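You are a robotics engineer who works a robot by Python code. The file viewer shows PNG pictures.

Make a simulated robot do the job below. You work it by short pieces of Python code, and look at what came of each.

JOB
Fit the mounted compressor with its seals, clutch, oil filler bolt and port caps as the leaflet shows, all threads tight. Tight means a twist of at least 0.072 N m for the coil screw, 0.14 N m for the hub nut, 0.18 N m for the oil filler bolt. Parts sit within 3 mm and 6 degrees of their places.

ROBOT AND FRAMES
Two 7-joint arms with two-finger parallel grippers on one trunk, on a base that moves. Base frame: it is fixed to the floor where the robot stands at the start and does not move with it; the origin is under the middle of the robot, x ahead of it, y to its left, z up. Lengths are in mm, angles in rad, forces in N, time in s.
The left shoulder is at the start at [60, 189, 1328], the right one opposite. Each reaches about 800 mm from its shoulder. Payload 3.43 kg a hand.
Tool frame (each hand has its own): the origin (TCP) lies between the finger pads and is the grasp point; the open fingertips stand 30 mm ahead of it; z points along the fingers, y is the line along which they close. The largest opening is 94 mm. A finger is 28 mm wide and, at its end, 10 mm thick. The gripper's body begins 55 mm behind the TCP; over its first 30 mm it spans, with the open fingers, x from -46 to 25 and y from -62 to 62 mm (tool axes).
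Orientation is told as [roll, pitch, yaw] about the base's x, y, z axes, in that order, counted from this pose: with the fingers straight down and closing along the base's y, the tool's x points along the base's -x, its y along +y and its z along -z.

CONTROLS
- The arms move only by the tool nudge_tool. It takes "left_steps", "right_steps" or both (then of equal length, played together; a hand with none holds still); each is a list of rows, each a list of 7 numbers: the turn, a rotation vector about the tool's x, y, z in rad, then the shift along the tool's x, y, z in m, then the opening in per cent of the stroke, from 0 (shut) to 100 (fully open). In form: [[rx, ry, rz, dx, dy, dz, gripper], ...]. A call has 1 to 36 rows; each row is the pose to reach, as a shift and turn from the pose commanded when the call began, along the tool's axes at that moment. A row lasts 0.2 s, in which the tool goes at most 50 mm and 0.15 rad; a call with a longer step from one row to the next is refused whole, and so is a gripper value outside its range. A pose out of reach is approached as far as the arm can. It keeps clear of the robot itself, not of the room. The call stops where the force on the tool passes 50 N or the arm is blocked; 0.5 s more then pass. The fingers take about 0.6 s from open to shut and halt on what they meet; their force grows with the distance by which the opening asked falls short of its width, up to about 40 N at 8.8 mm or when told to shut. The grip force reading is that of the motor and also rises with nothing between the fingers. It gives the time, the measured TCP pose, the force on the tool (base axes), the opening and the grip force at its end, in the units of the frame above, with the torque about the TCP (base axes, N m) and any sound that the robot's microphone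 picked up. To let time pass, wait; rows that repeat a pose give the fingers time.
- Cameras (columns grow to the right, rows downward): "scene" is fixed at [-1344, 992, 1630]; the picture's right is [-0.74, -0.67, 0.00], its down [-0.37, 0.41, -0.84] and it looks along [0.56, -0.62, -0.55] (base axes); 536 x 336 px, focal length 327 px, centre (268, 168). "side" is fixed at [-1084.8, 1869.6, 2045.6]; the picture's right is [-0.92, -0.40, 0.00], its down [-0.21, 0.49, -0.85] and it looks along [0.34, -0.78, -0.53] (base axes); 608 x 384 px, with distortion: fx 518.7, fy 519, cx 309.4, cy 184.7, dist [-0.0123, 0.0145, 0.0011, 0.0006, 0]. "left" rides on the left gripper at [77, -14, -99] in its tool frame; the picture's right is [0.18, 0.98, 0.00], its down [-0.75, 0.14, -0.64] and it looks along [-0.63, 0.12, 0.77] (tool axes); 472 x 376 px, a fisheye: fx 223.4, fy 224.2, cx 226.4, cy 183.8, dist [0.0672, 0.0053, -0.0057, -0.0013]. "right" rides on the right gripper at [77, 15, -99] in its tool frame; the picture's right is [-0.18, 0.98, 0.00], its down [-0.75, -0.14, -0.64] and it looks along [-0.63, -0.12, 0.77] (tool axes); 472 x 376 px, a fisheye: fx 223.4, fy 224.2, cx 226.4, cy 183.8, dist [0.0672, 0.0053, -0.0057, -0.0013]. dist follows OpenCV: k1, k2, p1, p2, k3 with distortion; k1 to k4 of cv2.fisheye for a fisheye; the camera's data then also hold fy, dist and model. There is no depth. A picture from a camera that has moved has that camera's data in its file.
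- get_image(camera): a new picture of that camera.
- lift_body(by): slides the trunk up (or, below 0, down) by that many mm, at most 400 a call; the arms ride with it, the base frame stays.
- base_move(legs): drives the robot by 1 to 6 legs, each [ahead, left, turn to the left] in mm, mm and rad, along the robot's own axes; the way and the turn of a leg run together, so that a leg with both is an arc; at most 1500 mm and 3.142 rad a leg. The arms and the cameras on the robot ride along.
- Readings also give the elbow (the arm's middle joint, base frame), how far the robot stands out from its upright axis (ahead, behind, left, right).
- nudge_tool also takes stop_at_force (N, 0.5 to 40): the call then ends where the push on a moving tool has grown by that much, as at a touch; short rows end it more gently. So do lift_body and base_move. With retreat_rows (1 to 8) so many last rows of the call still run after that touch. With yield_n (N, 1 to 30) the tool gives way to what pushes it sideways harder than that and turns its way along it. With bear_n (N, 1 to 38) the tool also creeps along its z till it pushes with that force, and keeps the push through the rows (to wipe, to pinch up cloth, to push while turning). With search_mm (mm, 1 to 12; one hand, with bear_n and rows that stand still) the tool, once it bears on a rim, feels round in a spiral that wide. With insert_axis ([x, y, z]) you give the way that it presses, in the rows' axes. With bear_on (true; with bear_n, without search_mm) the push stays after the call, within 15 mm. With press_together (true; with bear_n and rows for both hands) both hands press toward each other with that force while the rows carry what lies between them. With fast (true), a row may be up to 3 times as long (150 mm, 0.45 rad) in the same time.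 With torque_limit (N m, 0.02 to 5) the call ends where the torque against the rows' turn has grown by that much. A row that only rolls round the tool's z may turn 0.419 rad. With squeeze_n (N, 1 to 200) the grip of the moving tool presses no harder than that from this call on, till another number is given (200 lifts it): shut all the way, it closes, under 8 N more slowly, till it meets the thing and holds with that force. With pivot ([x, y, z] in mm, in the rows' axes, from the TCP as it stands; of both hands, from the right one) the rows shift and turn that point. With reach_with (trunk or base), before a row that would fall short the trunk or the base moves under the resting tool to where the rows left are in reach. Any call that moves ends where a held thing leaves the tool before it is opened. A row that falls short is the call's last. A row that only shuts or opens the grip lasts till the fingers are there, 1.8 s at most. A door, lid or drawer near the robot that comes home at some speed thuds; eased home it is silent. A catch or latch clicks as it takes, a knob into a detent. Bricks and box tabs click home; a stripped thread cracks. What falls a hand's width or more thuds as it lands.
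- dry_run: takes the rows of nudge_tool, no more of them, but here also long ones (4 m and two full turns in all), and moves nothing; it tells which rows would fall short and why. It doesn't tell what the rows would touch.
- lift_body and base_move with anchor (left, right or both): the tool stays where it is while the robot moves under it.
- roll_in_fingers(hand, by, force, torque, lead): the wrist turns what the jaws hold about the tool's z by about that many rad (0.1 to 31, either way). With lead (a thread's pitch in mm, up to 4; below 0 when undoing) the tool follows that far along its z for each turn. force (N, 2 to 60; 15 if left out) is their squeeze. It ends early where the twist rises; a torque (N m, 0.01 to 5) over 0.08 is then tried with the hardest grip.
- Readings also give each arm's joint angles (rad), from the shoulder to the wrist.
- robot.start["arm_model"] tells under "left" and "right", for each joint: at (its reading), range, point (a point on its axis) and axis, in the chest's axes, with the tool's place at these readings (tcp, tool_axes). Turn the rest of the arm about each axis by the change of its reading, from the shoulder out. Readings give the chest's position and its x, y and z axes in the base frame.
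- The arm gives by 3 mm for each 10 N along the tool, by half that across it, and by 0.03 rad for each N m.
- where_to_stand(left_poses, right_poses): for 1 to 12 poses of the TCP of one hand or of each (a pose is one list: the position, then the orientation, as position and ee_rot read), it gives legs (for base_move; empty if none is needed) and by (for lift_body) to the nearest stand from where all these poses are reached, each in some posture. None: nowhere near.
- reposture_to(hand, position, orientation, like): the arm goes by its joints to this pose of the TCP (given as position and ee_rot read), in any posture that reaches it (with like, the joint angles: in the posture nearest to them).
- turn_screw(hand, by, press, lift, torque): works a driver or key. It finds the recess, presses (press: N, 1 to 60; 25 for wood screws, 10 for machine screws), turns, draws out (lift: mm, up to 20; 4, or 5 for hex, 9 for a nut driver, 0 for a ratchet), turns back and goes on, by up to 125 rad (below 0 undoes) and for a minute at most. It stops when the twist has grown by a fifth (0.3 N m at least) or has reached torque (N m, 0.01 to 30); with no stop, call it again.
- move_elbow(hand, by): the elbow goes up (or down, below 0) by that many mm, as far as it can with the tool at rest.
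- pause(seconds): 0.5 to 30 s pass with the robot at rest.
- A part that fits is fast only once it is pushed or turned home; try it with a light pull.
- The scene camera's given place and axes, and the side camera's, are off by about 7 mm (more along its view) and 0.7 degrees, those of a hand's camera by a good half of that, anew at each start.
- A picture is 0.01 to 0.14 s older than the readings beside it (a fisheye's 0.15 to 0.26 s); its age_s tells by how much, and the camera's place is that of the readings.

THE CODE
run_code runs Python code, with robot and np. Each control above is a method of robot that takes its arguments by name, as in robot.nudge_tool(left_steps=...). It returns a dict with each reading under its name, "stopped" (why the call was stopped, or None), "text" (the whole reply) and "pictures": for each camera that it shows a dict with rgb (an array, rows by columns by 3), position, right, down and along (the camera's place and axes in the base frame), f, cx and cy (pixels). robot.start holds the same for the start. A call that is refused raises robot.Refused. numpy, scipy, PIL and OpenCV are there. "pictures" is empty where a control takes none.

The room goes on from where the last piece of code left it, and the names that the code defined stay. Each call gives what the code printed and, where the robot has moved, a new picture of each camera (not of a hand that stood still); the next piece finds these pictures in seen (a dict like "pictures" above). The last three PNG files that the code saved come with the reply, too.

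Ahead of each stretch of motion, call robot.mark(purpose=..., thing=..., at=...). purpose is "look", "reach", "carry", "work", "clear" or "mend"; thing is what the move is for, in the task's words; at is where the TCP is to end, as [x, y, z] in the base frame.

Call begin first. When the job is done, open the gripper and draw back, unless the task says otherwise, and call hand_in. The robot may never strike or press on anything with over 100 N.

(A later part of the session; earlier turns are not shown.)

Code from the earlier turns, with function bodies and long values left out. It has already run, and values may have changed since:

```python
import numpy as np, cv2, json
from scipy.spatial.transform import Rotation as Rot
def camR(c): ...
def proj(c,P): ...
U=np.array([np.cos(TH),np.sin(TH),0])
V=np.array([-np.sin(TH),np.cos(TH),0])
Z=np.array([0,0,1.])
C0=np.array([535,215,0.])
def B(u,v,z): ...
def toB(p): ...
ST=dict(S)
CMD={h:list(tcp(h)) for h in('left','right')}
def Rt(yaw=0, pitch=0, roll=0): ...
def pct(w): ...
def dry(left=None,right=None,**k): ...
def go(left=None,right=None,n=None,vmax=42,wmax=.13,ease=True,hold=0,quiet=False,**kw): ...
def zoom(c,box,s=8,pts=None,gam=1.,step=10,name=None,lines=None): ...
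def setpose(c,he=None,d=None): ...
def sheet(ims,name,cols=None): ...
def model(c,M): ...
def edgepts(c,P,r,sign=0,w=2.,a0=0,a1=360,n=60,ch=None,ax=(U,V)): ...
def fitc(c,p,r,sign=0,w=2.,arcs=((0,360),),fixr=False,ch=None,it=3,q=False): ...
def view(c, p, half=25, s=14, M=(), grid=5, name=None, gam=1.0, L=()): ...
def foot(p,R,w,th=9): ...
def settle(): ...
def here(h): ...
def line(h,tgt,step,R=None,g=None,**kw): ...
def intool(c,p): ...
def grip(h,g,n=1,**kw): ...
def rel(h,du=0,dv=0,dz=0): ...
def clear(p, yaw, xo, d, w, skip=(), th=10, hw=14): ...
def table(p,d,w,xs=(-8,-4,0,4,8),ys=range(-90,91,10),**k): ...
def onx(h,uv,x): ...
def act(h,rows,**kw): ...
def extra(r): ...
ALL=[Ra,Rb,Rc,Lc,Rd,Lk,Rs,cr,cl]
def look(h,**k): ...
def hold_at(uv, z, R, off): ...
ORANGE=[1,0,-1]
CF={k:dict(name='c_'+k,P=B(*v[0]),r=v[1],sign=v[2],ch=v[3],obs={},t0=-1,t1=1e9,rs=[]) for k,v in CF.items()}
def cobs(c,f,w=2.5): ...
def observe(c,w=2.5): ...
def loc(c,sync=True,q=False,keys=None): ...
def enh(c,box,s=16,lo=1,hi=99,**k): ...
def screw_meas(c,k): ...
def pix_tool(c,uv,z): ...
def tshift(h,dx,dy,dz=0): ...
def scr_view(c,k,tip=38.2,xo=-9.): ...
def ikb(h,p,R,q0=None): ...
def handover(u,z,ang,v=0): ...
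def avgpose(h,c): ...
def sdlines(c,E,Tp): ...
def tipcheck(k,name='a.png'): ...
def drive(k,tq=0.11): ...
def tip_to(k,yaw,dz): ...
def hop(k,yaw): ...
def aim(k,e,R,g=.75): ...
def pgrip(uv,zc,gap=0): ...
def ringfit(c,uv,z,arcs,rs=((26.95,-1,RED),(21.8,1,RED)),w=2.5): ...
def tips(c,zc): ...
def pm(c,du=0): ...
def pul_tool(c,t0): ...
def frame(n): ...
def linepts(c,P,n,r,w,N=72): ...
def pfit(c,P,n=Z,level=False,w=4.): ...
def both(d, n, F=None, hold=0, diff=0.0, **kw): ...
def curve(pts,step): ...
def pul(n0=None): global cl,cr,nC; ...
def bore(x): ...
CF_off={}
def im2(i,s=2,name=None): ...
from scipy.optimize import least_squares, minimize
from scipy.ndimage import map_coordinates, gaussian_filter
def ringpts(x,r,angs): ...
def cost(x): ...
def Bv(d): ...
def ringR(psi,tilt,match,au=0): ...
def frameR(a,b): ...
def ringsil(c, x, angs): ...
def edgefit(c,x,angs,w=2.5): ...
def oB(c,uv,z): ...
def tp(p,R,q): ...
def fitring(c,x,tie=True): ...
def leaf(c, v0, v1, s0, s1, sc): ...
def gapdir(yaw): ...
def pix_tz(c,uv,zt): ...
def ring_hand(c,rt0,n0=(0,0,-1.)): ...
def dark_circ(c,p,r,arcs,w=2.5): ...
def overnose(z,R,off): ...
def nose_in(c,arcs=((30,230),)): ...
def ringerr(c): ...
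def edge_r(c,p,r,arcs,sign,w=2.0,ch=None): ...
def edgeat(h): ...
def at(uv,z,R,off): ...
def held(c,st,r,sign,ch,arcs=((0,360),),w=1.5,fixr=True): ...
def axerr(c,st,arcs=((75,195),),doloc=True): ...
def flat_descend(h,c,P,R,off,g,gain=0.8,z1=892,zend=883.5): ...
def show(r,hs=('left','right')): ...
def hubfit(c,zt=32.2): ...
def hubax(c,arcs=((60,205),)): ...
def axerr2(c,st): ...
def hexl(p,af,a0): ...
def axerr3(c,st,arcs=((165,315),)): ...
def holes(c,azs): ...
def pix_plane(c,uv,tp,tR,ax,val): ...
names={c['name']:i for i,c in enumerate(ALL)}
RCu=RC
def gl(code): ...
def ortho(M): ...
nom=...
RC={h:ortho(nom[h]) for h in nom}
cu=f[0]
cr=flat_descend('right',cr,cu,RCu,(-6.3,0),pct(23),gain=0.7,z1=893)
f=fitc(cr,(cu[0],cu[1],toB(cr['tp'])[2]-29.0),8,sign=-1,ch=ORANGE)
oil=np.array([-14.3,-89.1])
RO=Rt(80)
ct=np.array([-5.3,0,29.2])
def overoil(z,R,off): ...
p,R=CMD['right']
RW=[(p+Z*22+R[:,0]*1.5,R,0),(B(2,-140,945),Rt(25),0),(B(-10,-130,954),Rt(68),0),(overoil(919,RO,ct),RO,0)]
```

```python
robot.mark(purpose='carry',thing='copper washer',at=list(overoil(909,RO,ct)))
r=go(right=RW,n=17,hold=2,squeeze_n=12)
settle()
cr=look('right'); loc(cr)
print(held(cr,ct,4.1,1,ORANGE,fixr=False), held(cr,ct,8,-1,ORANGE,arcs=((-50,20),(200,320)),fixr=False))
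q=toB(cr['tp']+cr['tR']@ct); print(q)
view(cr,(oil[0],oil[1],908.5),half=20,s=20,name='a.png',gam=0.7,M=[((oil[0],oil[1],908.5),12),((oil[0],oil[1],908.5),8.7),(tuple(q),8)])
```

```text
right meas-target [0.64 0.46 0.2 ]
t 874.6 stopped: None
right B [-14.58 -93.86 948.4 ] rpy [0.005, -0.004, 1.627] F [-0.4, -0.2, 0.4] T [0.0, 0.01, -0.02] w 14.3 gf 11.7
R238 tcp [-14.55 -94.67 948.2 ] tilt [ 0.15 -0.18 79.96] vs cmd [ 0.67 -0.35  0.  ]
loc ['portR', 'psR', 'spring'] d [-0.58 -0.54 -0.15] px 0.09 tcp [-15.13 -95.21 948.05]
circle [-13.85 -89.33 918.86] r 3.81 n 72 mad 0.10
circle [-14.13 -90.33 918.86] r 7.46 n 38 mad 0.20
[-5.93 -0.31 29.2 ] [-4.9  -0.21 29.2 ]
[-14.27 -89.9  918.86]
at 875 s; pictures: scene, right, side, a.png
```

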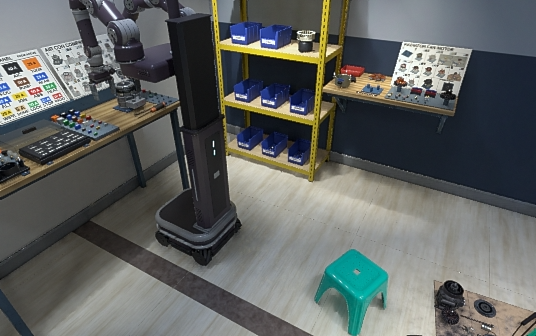

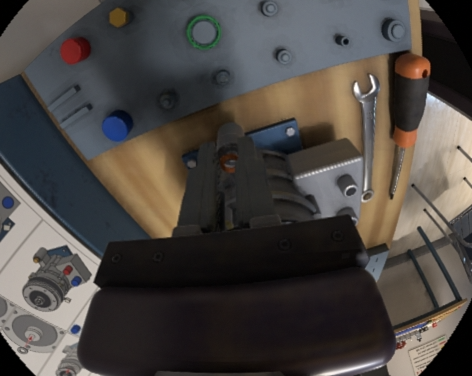

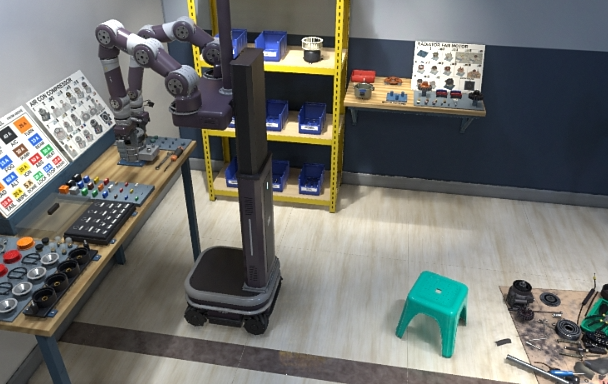

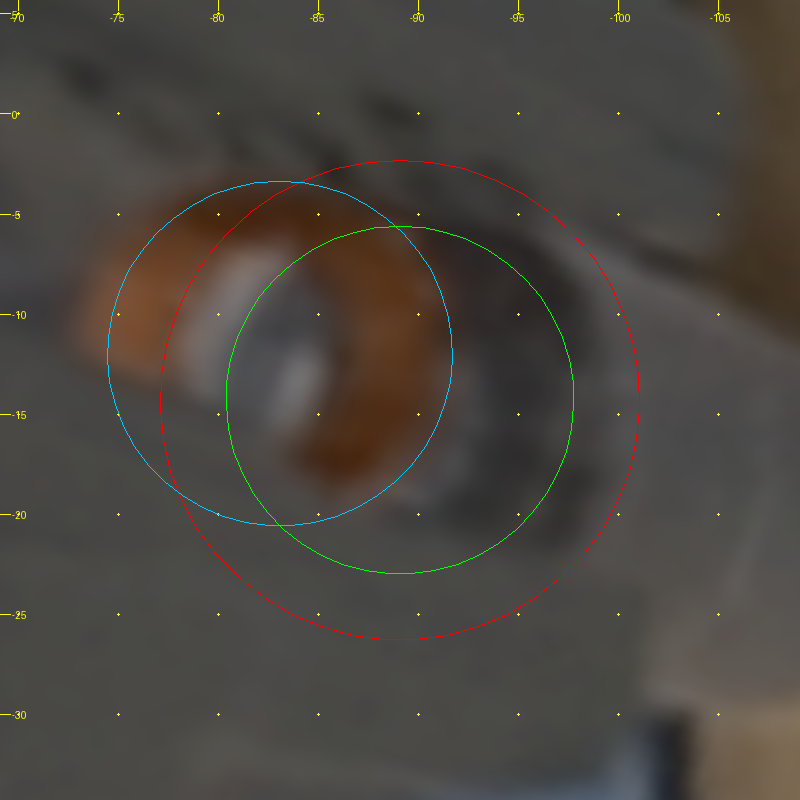

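```python
names={c['name']:i for i,c in enumerate(ALL)}
Aq=[];bq=[]
for nm in ('R236','R209','R200','R224','R226','R227','R231','R233'):
    c=ALL[names[nm]]
    if nm=='R233': loc(c,sync=False,q=True)
    cam=toB(c['position'])
    arcs=((0,360),) if nm not in('R209','R200') else ((130,410),)
    d_=dark_circ(c,(oil[0],oil[1],908.5),8.8,arcs,w=1.8)
    d_=dark_circ(c,(d_[0],d_[1],908.5),8.8,arcs,w=1.2)
    k=(np.array(d_[:2])-cam[:2])/(cam[2]-908.5)
    print(nm,np.round(d_,2),'k',np.round(k,2))
    # apparent = true + k*dz
    w_=1/(np.linalg.norm(cam-np.r_[oil,908])/200)
    Aq+= [np.array([1,0,k[0]])*w_,np.array([0,1,k[1]])*w_]; bq+=[d_[0]*w_,d_[1]*w_]
s_=np.linalg.lstsq(np.array(Aq),np.array(bq),rcond=None)[0]; print(s_, np.round(np.array(Aq)@s_-bq,2))
```

```text
R236 [-14.61 -89.08   8.79   0.08] k [0.65 0.16]
R209 [-14.3  -88.5    8.33   0.2 ] k [0.88 0.63]
R200 [-14.3  -88.62   8.32   0.23] k [0.88 0.63]
R224 [-14.87 -89.32   8.72   0.07] k [ 0.22 -0.07]
R226 [-14.79 -89.23   8.79   0.05] k [ 0.23 -0.07]
R227 [-14.86 -89.3    8.71   0.08] k [ 0.24 -0.07]
R231 [-14.69 -89.64   8.7    0.09] k [ 0.32 -0.17]
R233 [-14.54 -89.63   8.63   0.1 ] k [ 0.31 -0.16]
[-15.14 -89.25   0.99] [ 0.19 -0.01  0.04 -0.16  0.03  0.   -0.05 -0.   -0.1  -0.06 -0.04 -0.01 -0.1   0.18 -0.23  0.17]
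at 875 s; pictures: none, as the robot has not moved
```

```python
oil=np.array([-15.1,-89.25]); ct=np.array([-5.9,-0.2,29.2])
def oilerr(c,off):
    loc(c,q=False); q=toB(c['tp']+c['tR']@off); print('part',np.round(q,2),'err',np.round(q[:2]-oil,2)); return q[:2]-oil,q[2]
p,R=CMD['right']; q=toB(p+R@ct); e=q[:2]-oil
r=go(right=[(p+Bv((-0.5*e[0],-0.5*e[1],912.8-q[2])),RO,0)],n=4,hold=1)
settle()
cr=look('right'); e,zs=oilerr(cr,ct)
q=toB(cr['tp']+cr['tR']@ct)
view(cr,(oil[0],oil[1],909.8),half=20,s=20,name='a.png',gam=0.6,M=[((oil[0],oil[1],909.8),12),((oil[0],oil[1],909.5),8.7),(tuple(q),8)])
```

```text
right meas-target [0.39 0.32 1.61]
t 876.2 stopped: None
right B [-15.32 -94.82 943.6 ] rpy [0.005, -0.004, 1.627] F [-0.1, 0.4, -0.1] T [0.0, -0.03, 0.01] w 14.3 gf 11.4
R239 tcp [-14.55 -95.18 943.14] tilt [ 0.13 -0.13 79.9 ] vs cmd [ 1.17 -0.04  1.15]
loc ['portR', 'psR', 'spring'] d [-0.62 -0.96 -0.67] px 0.12 tcp [-15.17 -96.13 942.47]
part [-14.   -90.29 913.29] err [ 1.1  -1.04]
at 877 s; pictures: scene, right, side, a.png
```

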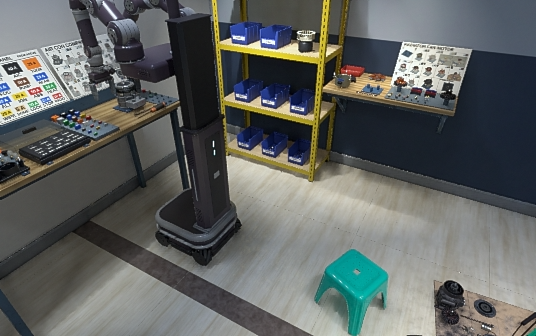

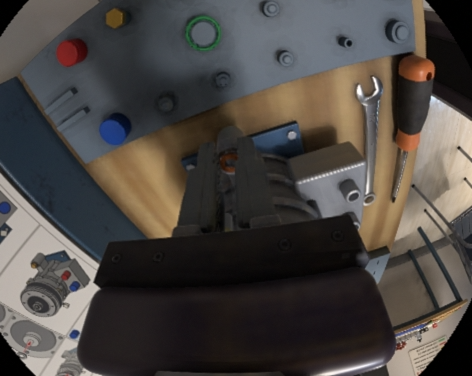

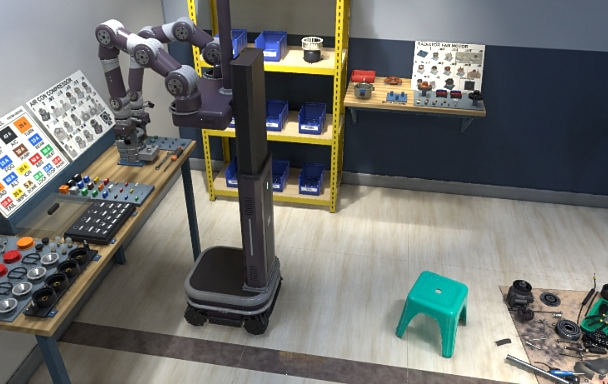

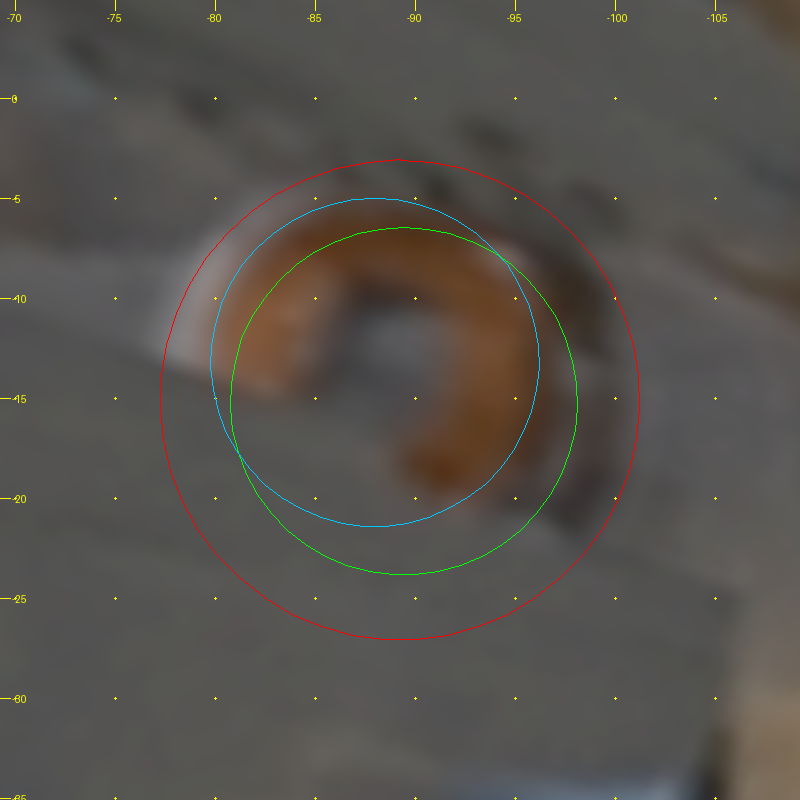

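```python
p,R=CMD['right']
r=go(right=[(p+Bv((-1.0,1.2,-0.8)),R,0),(p+Bv((-1.0,1.2,-5)),R,0)],n=7,ease=False,stop_at_force=2.5)
settle()
cr=look('right'); e,zs=oilerr(cr,ct); print(ST['right_mean force'])
q=toB(cr['tp']+cr['tR']@ct)
view(cr,(oil[0],oil[1],q[2]-0.8),half=20,s=20,name='a.png',gam=0.6,M=[((oil[0],oil[1],q[2]-0.8),12),((oil[0],oil[1],q[2]-1.2),8.7),(tuple(q),8)])
```

```text
t 878.5 stopped: stopped in row 6 (right hand): the force on the tool changed by as much as was asked; the commanded pose now lies on the row's line, as far along as the tool got
right B [-15.3  -94.72 941.  ] rpy [0.005, -0.004, 1.627] F [0.1, 0.1, -0.1] T [-0.03, 0.01, -0.01] w 14.3 gf 11.8
R240 tcp [-14.83 -94.57 940.38] tilt [ 0.09 -0.08 79.97] vs cmd [ 0.47  0.15 -0.62]
loc ['portR', 'psR', 'spring'] d [-0.7  -0.39  0.42] px 0.08 tcp [-15.53 -94.96 940.8 ]
part [-14.35 -89.13 911.61] err [0.75 0.12]
[-0.07, 0.11, -0.65]
at 879 s; pictures: scene, side, a.png
```

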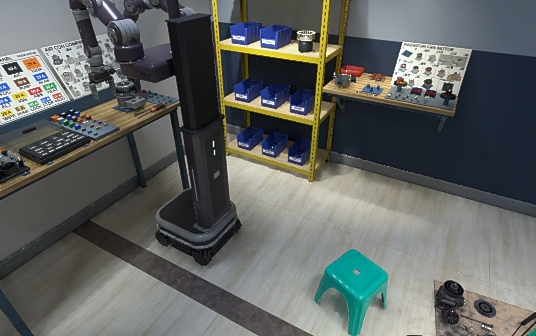

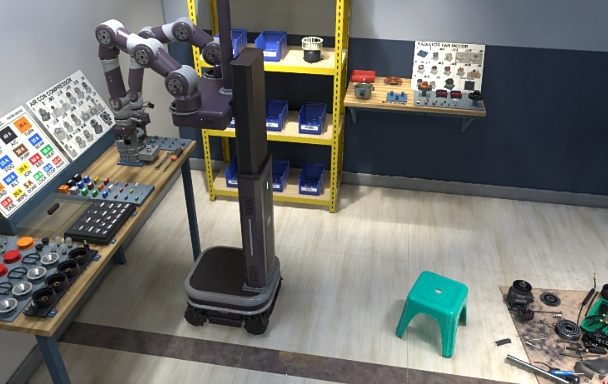

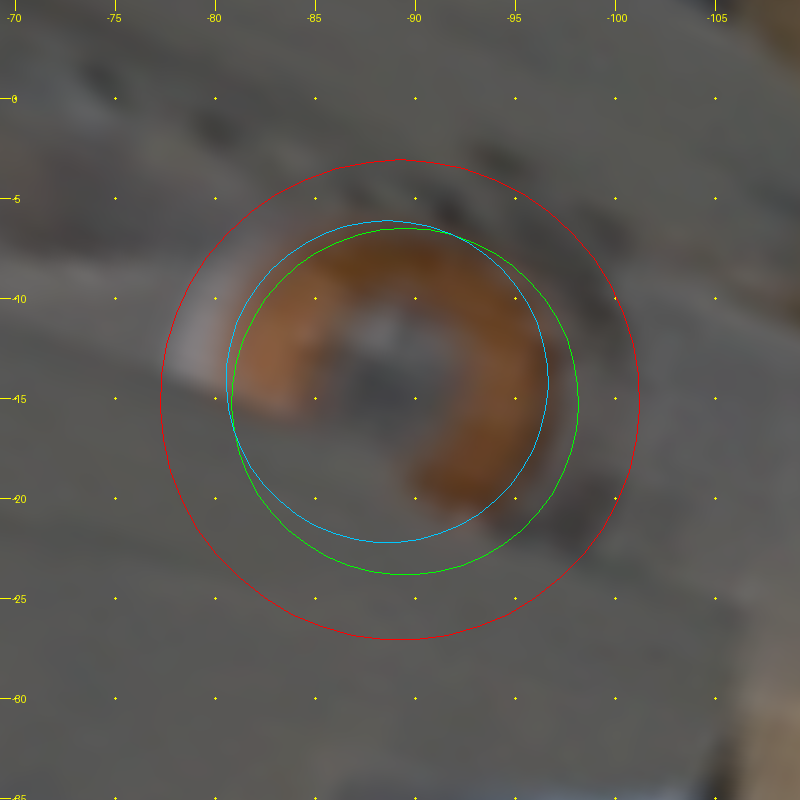

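```python
p,R=CMD['right']
r=go(right=[(p+Bv((-0.7,0,0.1)),R,0)],n=2,hold=1,quiet=True)
robot.mark(purpose='clear',thing='copper washer',at=list(p+Z*12))
p,R=CMD['right']
r=go(right=[(p,R,pct(22))],n=1,hold=1,quiet=True)
r=go(right=[(p+Z*12-V*3,R,pct(22))],n=3,quiet=True)
settle()
cr=look('right'); loc(cr)
f=fitc(cr,(oil[0],oil[1],910.6),8,sign=-1,ch=ORANGE,arcs=((-70,110),(215,290)))
view(cr,(oil[0],oil[1],910.7),half=20,s=20,name='a.png',gam=0.6,M=[((oil[0],oil[1],910.7),12),((oil[0],oil[1],910.7),8)])
```

```text
R241 tcp [-15.94 -96.93 953.69] tilt [ 0.31 -0.13 80.44] vs cmd [0.29 1.03 0.79]
loc ['portR', 'psR', 'spring'] d [ 0.12  0.12 -0.4 ] px 0.06 tcp [-15.82 -96.81 953.3 ]
circle [-15.19 -89.08 910.6 ] r 7.87 n 51 mad 0.08
at 882 s; pictures: scene, right, side, a.png
```

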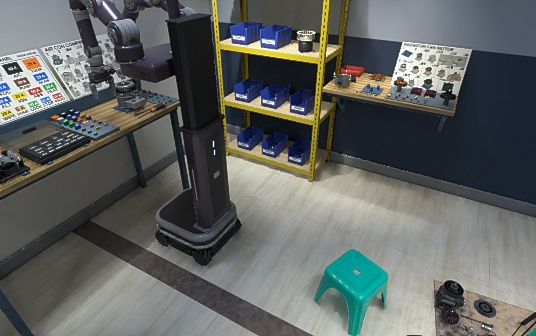

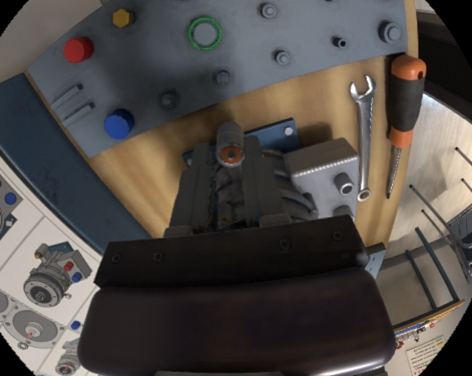

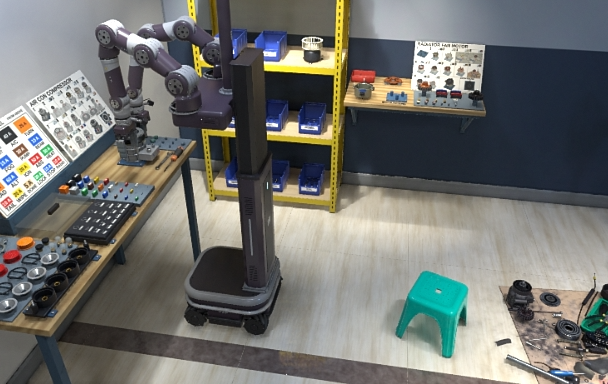

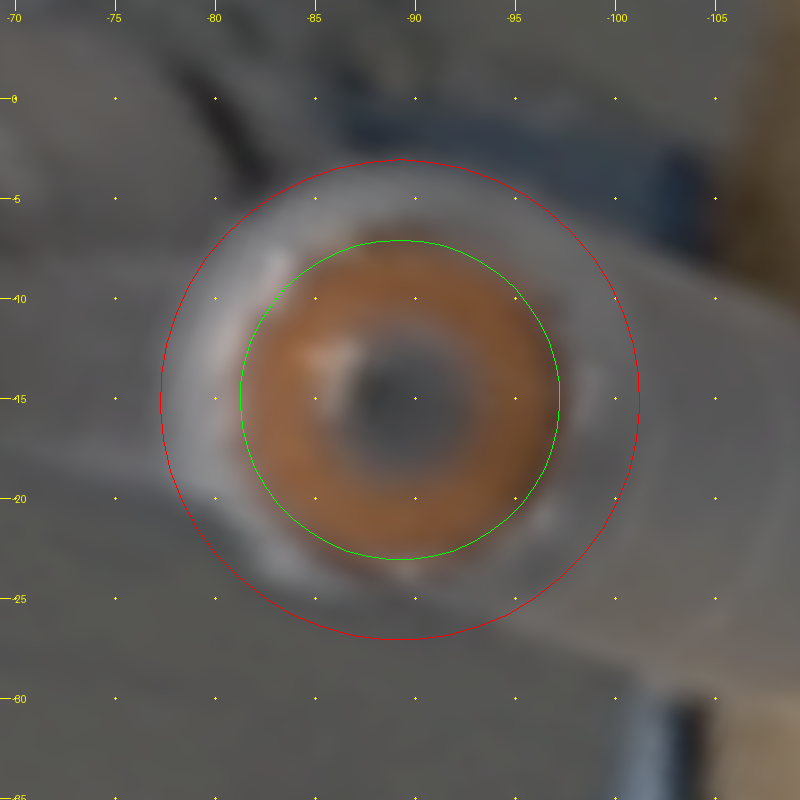

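```python
CF['cu2']=dict(CF_off['cu']); CF['cu2']['P']=B(-15.2,-89.1,910.6); CF['cu2']['r']=7.9; CF['cu2']['obs']={}; CF_off['cu2']=CF.pop('cu2')
bolt=np.array([27.5,-216.3]); RB=Rt(60)
robot.mark(purpose='reach',thing='oil filler bolt',at=list(B(bolt[0],bolt[1],897)))
RW=[(B(-8,-135,958),Rt(78),pct(22)),(B(20,-200,940),Rt(63),pct(22)),(B(bolt[0],bolt[1],913),RB,pct(22))]
r=go(right=RW,n=9,hold=2)
settle()
cr=look('right'); loc(cr)
ims=[view(c,(bolt[0],bolt[1],871.5),half=15,s=16,gam=0.7) for c in (cr,ALL[names['R13']],ALL[names['R222']],ALL[-2],ALL[names['R209']],ALL[names['R236']])]
sheet(ims,'a.png',cols=3)
for c in (cr,ALL[names['R13']],ALL[names['R222']],ALL[-2],ALL[names['R209']],ALL[names['R236']]):
    cam=toB(c['position']); print(c['name'],np.round((bolt-cam[:2])/(cam[2]-871.5),2))
```

```text
right meas-target [-1.96 -0.8   0.7 ]
t 885.2 stopped: None
right B [  25.54 -217.1   913.7 ] rpy [0.0, 0.001, 1.281] F [-0.3, -0.6, 0.2] T [0.01, 0.0, 0.03] w 22.2 gf 0.0
R242 tcp [  26.9  -217.47  912.41] tilt [-0.11  0.02 60.14] vs cmd [-0.6  -1.17 -0.59]
loc ['psR', 'oS'] d [-0.51 -0.11  0.56] px 0.06 tcp [  26.38 -217.58  912.97]
R242 [0.38 0.47]
R13 [ 0.36 -0.66]
R222 [ 0.85 -0.1 ]
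R241 [ 0.38 -0.2 ]
R209 [ 0.94 -0.42]
R236 [ 0.79 -0.83]
at 886 s; pictures: scene, right, side, a.png
```

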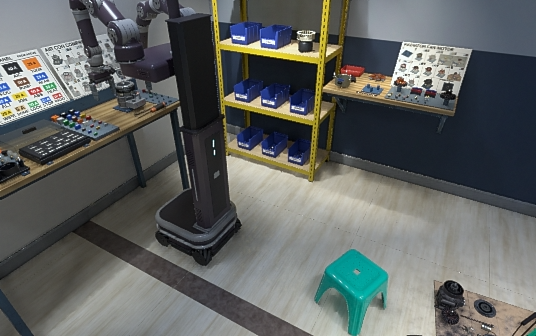

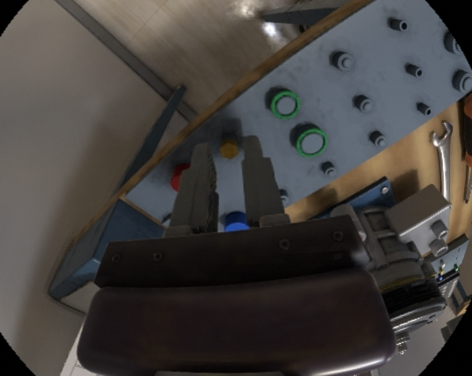

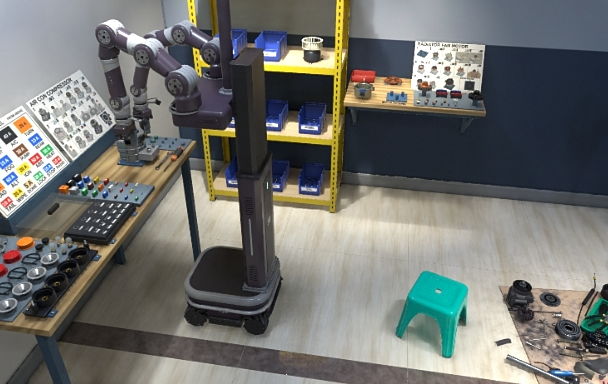

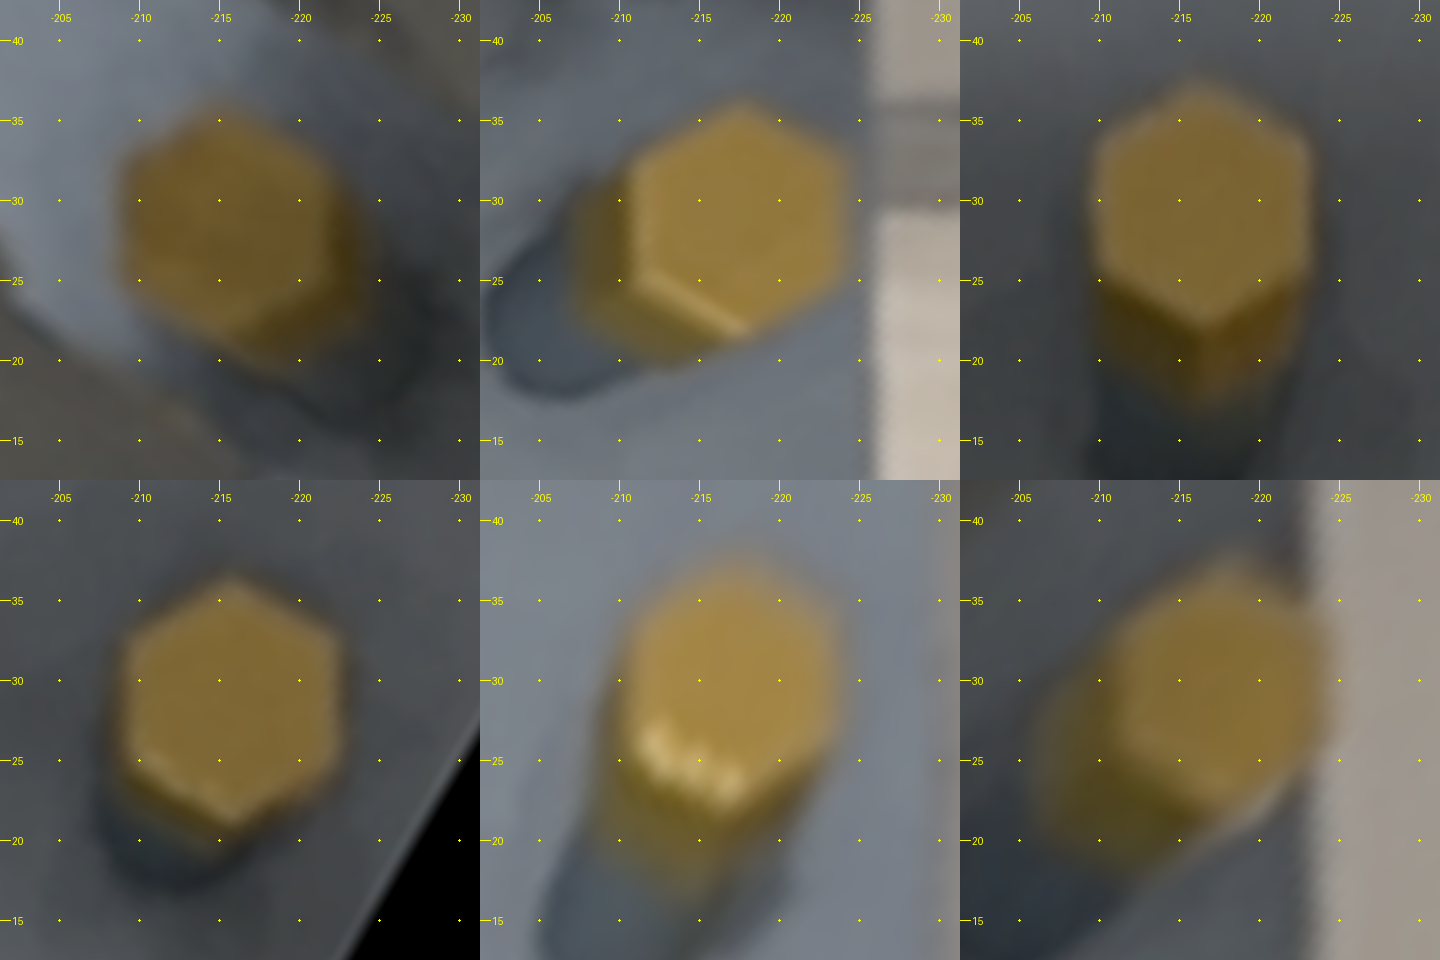

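```python
bolt=np.array([27.8,-216.15])
def hexfit(c,p,af=13.0,a0=0,edges=range(6),ch=ORANGE,w=1.6):
    g=gaussian_filter(c['rgb'].astype(float)@np.array(ch,float),0.4)
    p=np.array(p,float)
    for it in range(3):
        Aq=[];bq=[]
        for k in edges:
            an=np.radians(a0+30+60*k); n=np.array([np.cos(an),np.sin(an)]); t=np.array([-n[1],n[0]])
            s=np.linspace(-w,w,41); tt=np.linspace(-2.2,2.2,7)
            Q=(p[:2]+(af/2+s[None,:,None])*n+tt[:,None,None]*t).reshape(-1,2)
            P=C0*np.array([1,1,0])+Q[:,:1]*U+Q[:,1:2]*V+p[2]*Z
            uv=np.array(proj(c,P)); v=map_coordinates(g,[uv[:,1],uv[:,0]],order=3).reshape(7,41).mean(0)
            Aq.append(n); bq.append(s[np.gradient(v).argmin()])
        d=np.linalg.lstsq(np.array(Aq),np.array(bq),rcond=None)[0]; p[:2]+=d
    print('hex',np.round(p,2),'res',np.round(np.array(Aq)@d-bq,2)); return p
p,R=CMD['right']
t=B(bolt[0],bolt[1],899.2); t[:2]=p[:2]+0.75*(t[:2]-p[:2])
r=go(right=[(t+Z*7,RB,pct(21))],n=2,quiet=True)
r=line('right',t,2.0,stop_at_force=3)
settle()
cr=look('right'); loc(cr)
hb=hexfit(cr,(bolt[0],bolt[1],873.7),edges=(0,1,2,5)); print(intool(cr,hb))
view(cr,hb,half=15,s=25,gam=0.6,name='a.png',L=hexl(hb,13,0))
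```

```text
right meas-target [ 0.39  1.74 -0.1 ]
t 887.6 stopped: None
right B [  27.84 -214.76  899.1 ] rpy [0.001, 0.001, 1.281] F [0.6, -1.0, -0.2] T [-0.02, 0.04, -0.04] w 20.9 gf 0.1
R243 tcp [  27.29 -215.35  899.63] tilt [-0.01  0.12 60.12] vs cmd [-0.15  1.16  0.43]
loc ['psR', 'oS'] d [ 0.31 -0.42 -0.16] px 0.09 tcp [  27.6  -215.77  899.47]
hex [  27.67 -216.34  873.7 ] res [-0.03  0.03 -0.18 -0.14]
[ 0.41 -0.34 25.78]
at 888 s; pictures: scene, right, side, a.png
```

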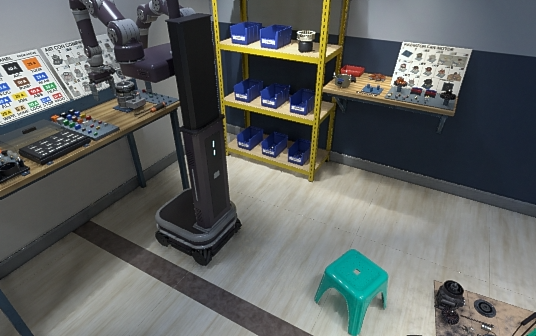

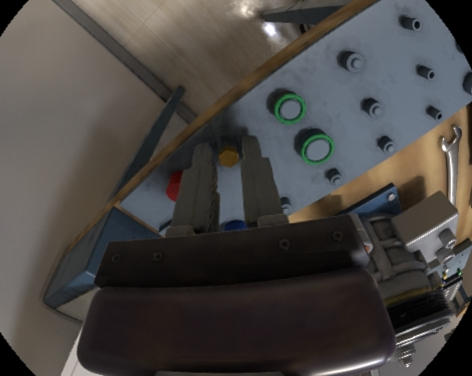

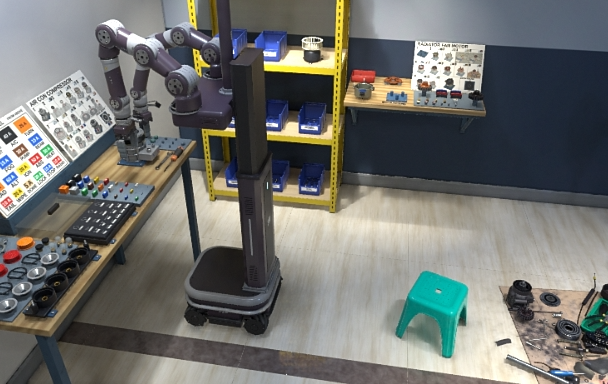

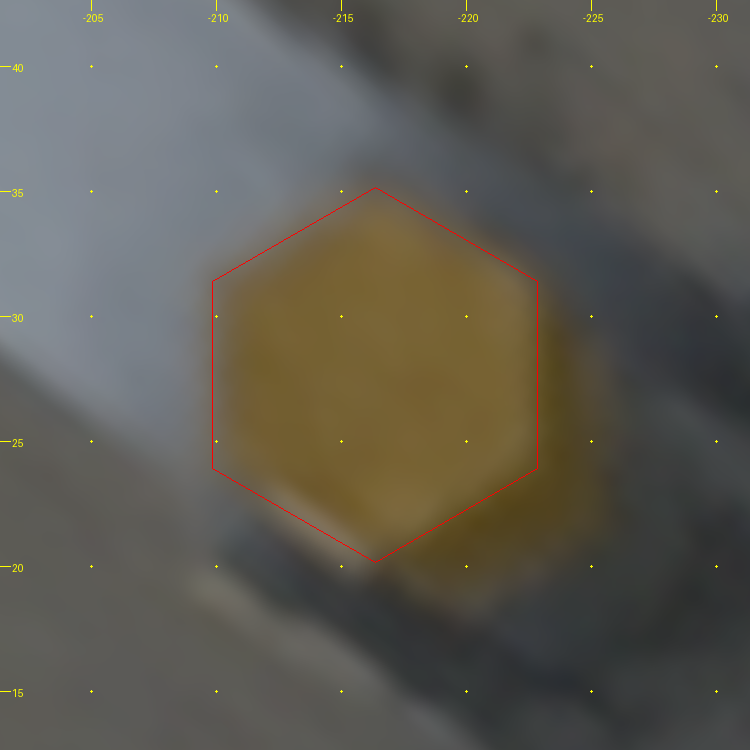

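```python
r=act('right',[[0,0,0,0.3e-3,-0.3e-3,0.1e-3,pct(21)]]+[[0,0,0,0.3e-3,-0.3e-3,0.1e-3,0]]*2,squeeze_n=20)
if 11.5<ST['right_grip_width']<13.5:
    RO=Rt(105); bt=np.array([0.1,0,25.7])
    robot.mark(purpose='carry',thing='oil filler bolt',at=list(B(oil[0],oil[1],946)))
    p,R=CMD['right']
    r=line('right',p+Z*18,3.0,stop_at_force=6)
    if not r['stopped']:
        r=go(right=[(p+Z*45,RB,0),(B(0,-150,968),Rt(90),0),(B(oil[0],oil[1]-1.5,966),RO,0)],n=12,hold=2)
        settle()
        cr=look('right'); loc(cr)
        zoom(cr,(200,115,260,175),s=14,gam=0.55,name='a.png')
```

```text
t 889.2 stopped: None
right B [  26.94 -214.66  900.1 ] rpy [-0.001, -0.007, 1.281] F [-0.3, 0.1, -0.3] T [-0.02, 0.02, -0.01] w 14.0 gf 19.1
  > stops so far: 1, the hardest at 63 N
at 889 s; pictures: scene, right, side
```

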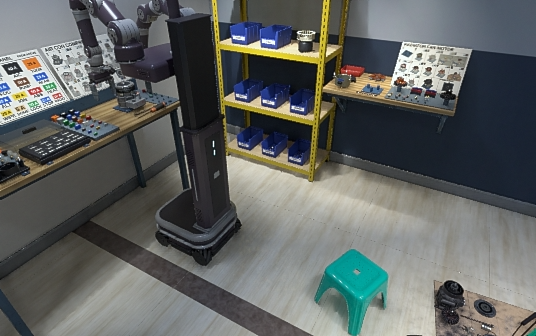

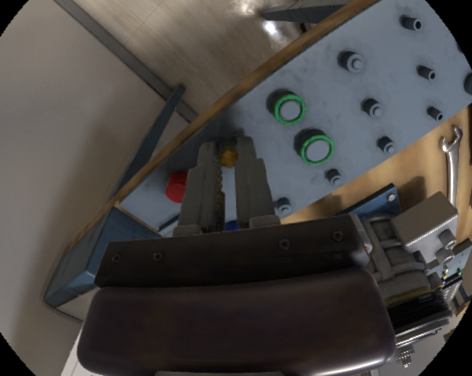

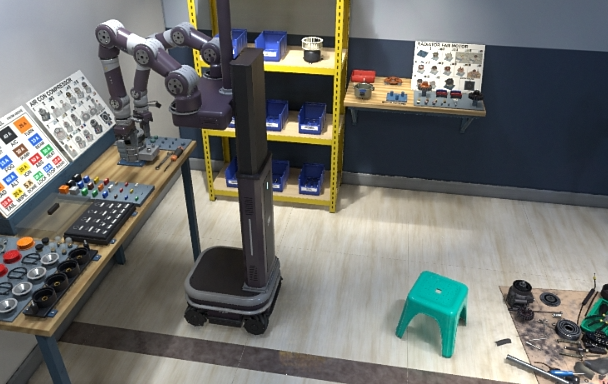

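```python
cr=look('right'); loc(cr)
hb2=hexfit(cr,(bolt[0],bolt[1],873.7),edges=(0,1,5)); print(intool(cr,hb2))
ims=[view(cr,hb,half=15,s=20,gam=0.55,L=hexl(hb,13,0)),view(cr,hb,half=15,s=20,gam=0.55)]
sheet(ims,'a.png',cols=2)
```

```text
R244 tcp [  26.65 -215.21  899.92] tilt [-0.04 -0.37 60.08] vs cmd [-0.29 -0.56 -0.18]
loc: too few ['oS']
hex [  27.06 -215.46  873.7 ] res [-0.59  0.59  0.59]
[ 0.18 -0.46 26.21]
at 889 s; pictures: a.png
```

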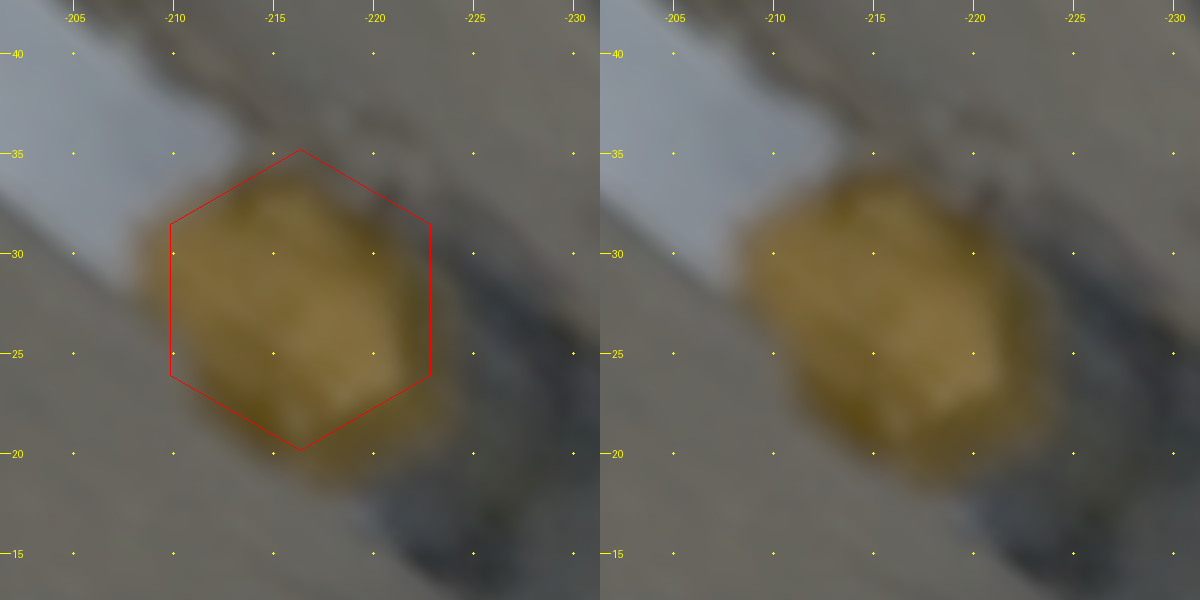

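```python
RO=Rt(105); bt=np.array([0.1,0,26.0])
robot.mark(purpose='carry',thing='oil filler bolt',at=list(B(oil[0],oil[1],946)))
p,R=CMD['right']
r=line('right',p+Z*18,3.0,stop_at_force=6)
cr=look('right',sync=False)
zoom(cr,(200,115,260,175),s=14,gam=0.55,name='a.png')
```

```text
right meas-target [ 1.51  0.06 -0.52]
t 890.9 stopped: None
right B [  28.16 -215.15  917.4 ] rpy [-0.001, -0.007, 1.281] F [-0.4, 0.6, 0.3] T [0.01, 0.0, 0.04] w 14.0 gf 19.2
R245 tcp [  27.46 -215.68  917.  ] tilt [-0.06 -0.36 60.03] vs cmd [ 0.81 -0.46 -0.91]
at 891 s; pictures: scene, right, side, a.png
```

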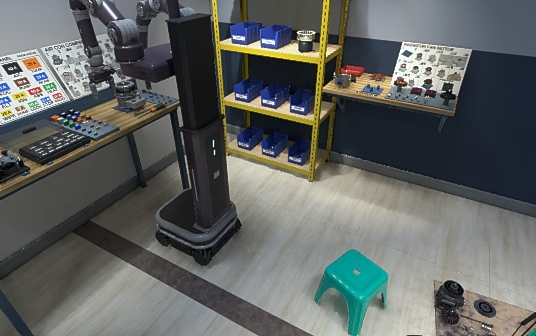

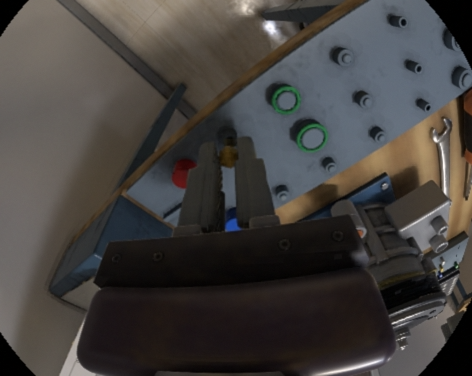

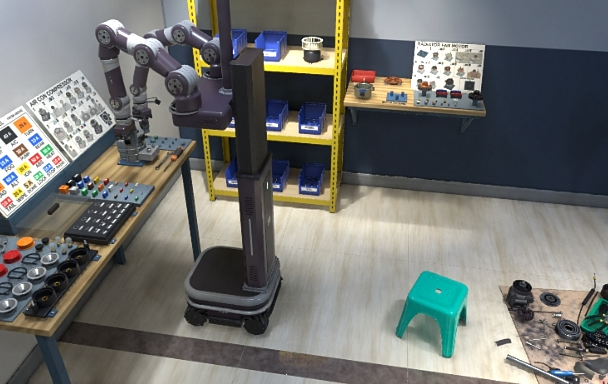

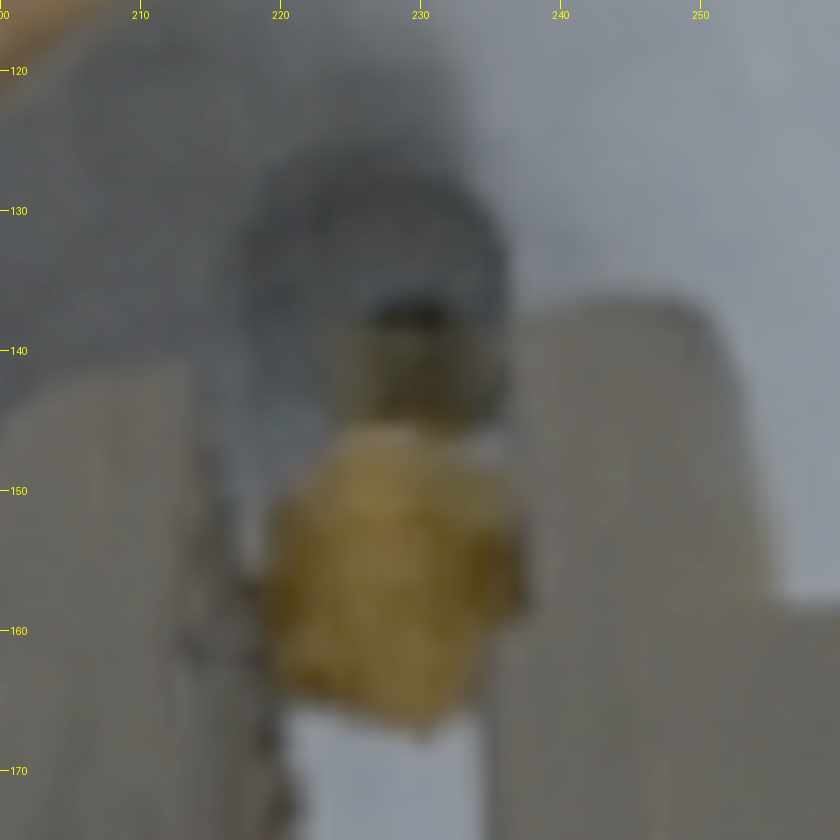

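```python
print(pix_plane(cr,(229.5,138.5),cr['tp'],cr['tR'],0,4.0),pix_plane(cr,(227.5,145.3),cr['tp'],cr['tR'],0,7.5),pix_plane(cr,(230,167.5),cr['tp'],cr['tR'],0,-7.5))
p,R=CMD['right']
r=go(right=[(p+Z*25,RB,0),(B(2,-155,968),Rt(88),0),(B(oil[0],oil[1]-1.0,967),RO,0)],n=12,hold=2)
settle()
cr=look('right'); loc(cr)
zoom(cr,(200,115,260,175),s=14,gam=0.55,name='a.png')
```

```text
[ 4.   1.4 47.5] [ 7.5  0.4 31.6] [-7.5 -0.5 25.8]
right meas-target [ 1.34 -0.11 -1.3 ]
t 893.8 stopped: None
right B [-13.76 -90.36 965.7 ] rpy [0.004, 0.006, 2.06] F [0.9, -0.3, -0.4] T [0.01, 0.02, 0.0] w 14.0 gf 19.4
R246 tcp [-13.8  -90.13 965.06] tilt [  0.36   0.34 104.71] vs cmd [ 1.3   0.12 -1.94]
loc ['portR', 'psR'] d [ 0.02 -0.67 -0.34] px 0.03 tcp [-13.78 -90.8  964.72]
at 894 s; pictures: scene, right, side, a.png
```

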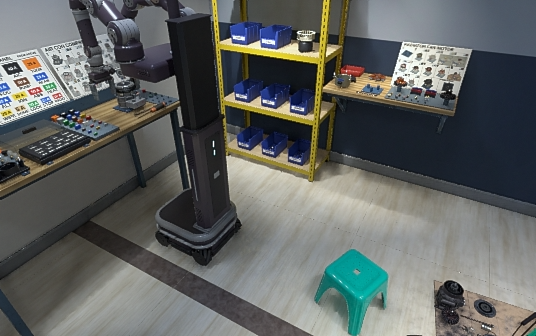

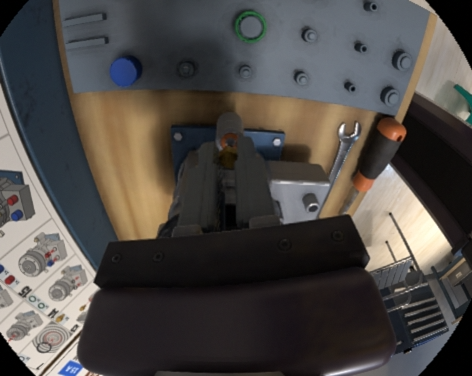

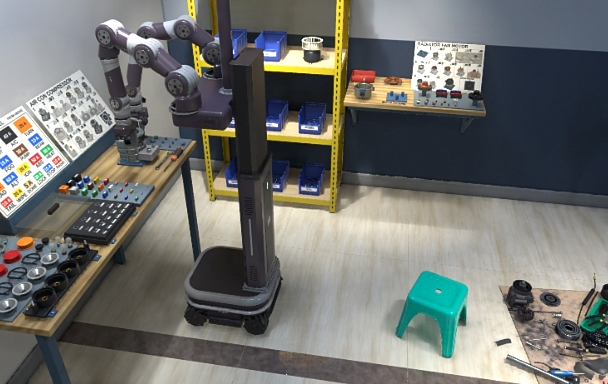

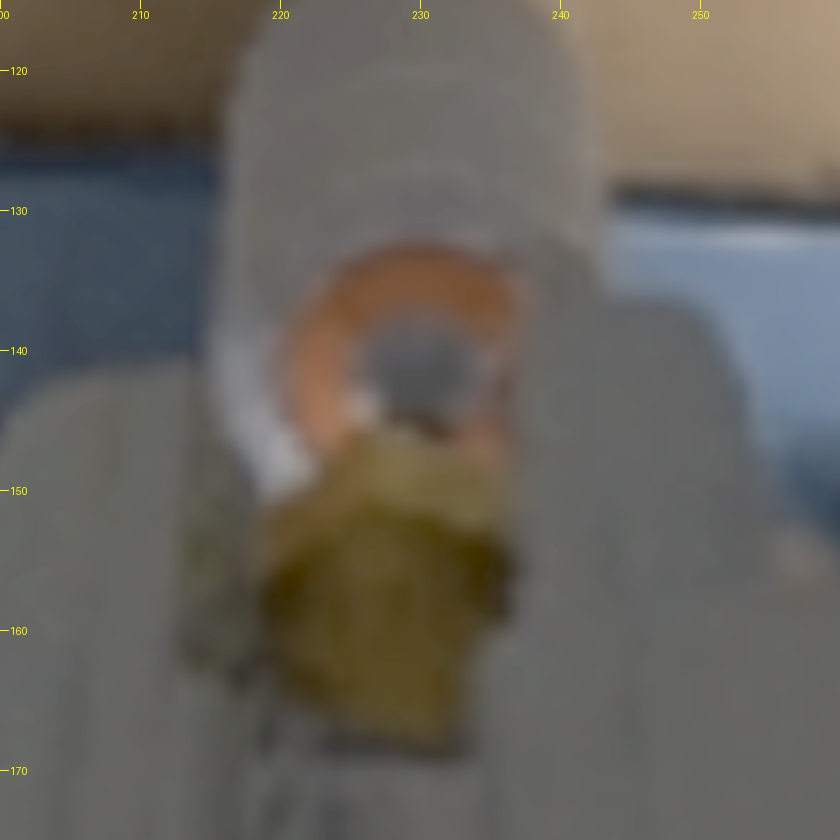

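```python
print(pix_plane(cr,(229.7,144.3),cr['tp'],cr['tR'],0,3.5))
def cuerr(c,arcs=((-40,30),(215,330))):
    loc(c,q=True)
    f=fitc(c,(oil[0],oil[1],910.6),7.9,sign=-1,ch=ORANGE,arcs=arcs,fixr=True,w=1.5)
    q=toB(c['tp']+c['tR']@np.array([0.1,-0.1,41.])); e=q[:2]-f[0][:2]; print('tip',np.round(q,2),'err',np.round(e,2),'vs map',np.round(q[:2]-oil,2)); return e,q[2]
e,zs=cuerr(cr)
p,R=CMD['right']
r=go(right=[(p+Bv((-0.55*e[0],-0.8*e[1],914-zs)),RO,0)],n=5,hold=1)
settle()
cr=look('right'); e,zs=cuerr(cr,((225,330),))
zoom(cr,(200,115,260,175),s=14,gam=0.55,name='a.png')
```

```text
[ 3.5  1.4 39.5]
circle [-15.59 -88.88 910.6 ] r 7.90 n 37 mad 0.10
tip [-13.85 -91.18 923.72] err [ 1.75 -2.31] vs map [ 1.25 -1.93]
right meas-target [0.06 2.92 1.  ]
t 895.6 stopped: None
right B [-14.68 -86.03 956.  ] rpy [-0.002, 0.003, 2.061] F [-0.6, -0.6, -0.4] T [0.02, 0.01, 0.0] w 14.0 gf 19.0
R247 tcp [-14.13 -87.38 956.16] tilt [ -0.14   0.21 104.72] vs cmd [0.61 1.58 1.16]
loc: too few ['psR']
circle [-14.75 -87.57 910.6 ] r 7.90 n 21 mad 0.18
tip [-13.87 -87.57 915.16] err [0.89 0.  ] vs map [1.23 1.68]
at 896 s; pictures: scene, right, side, a.png
```

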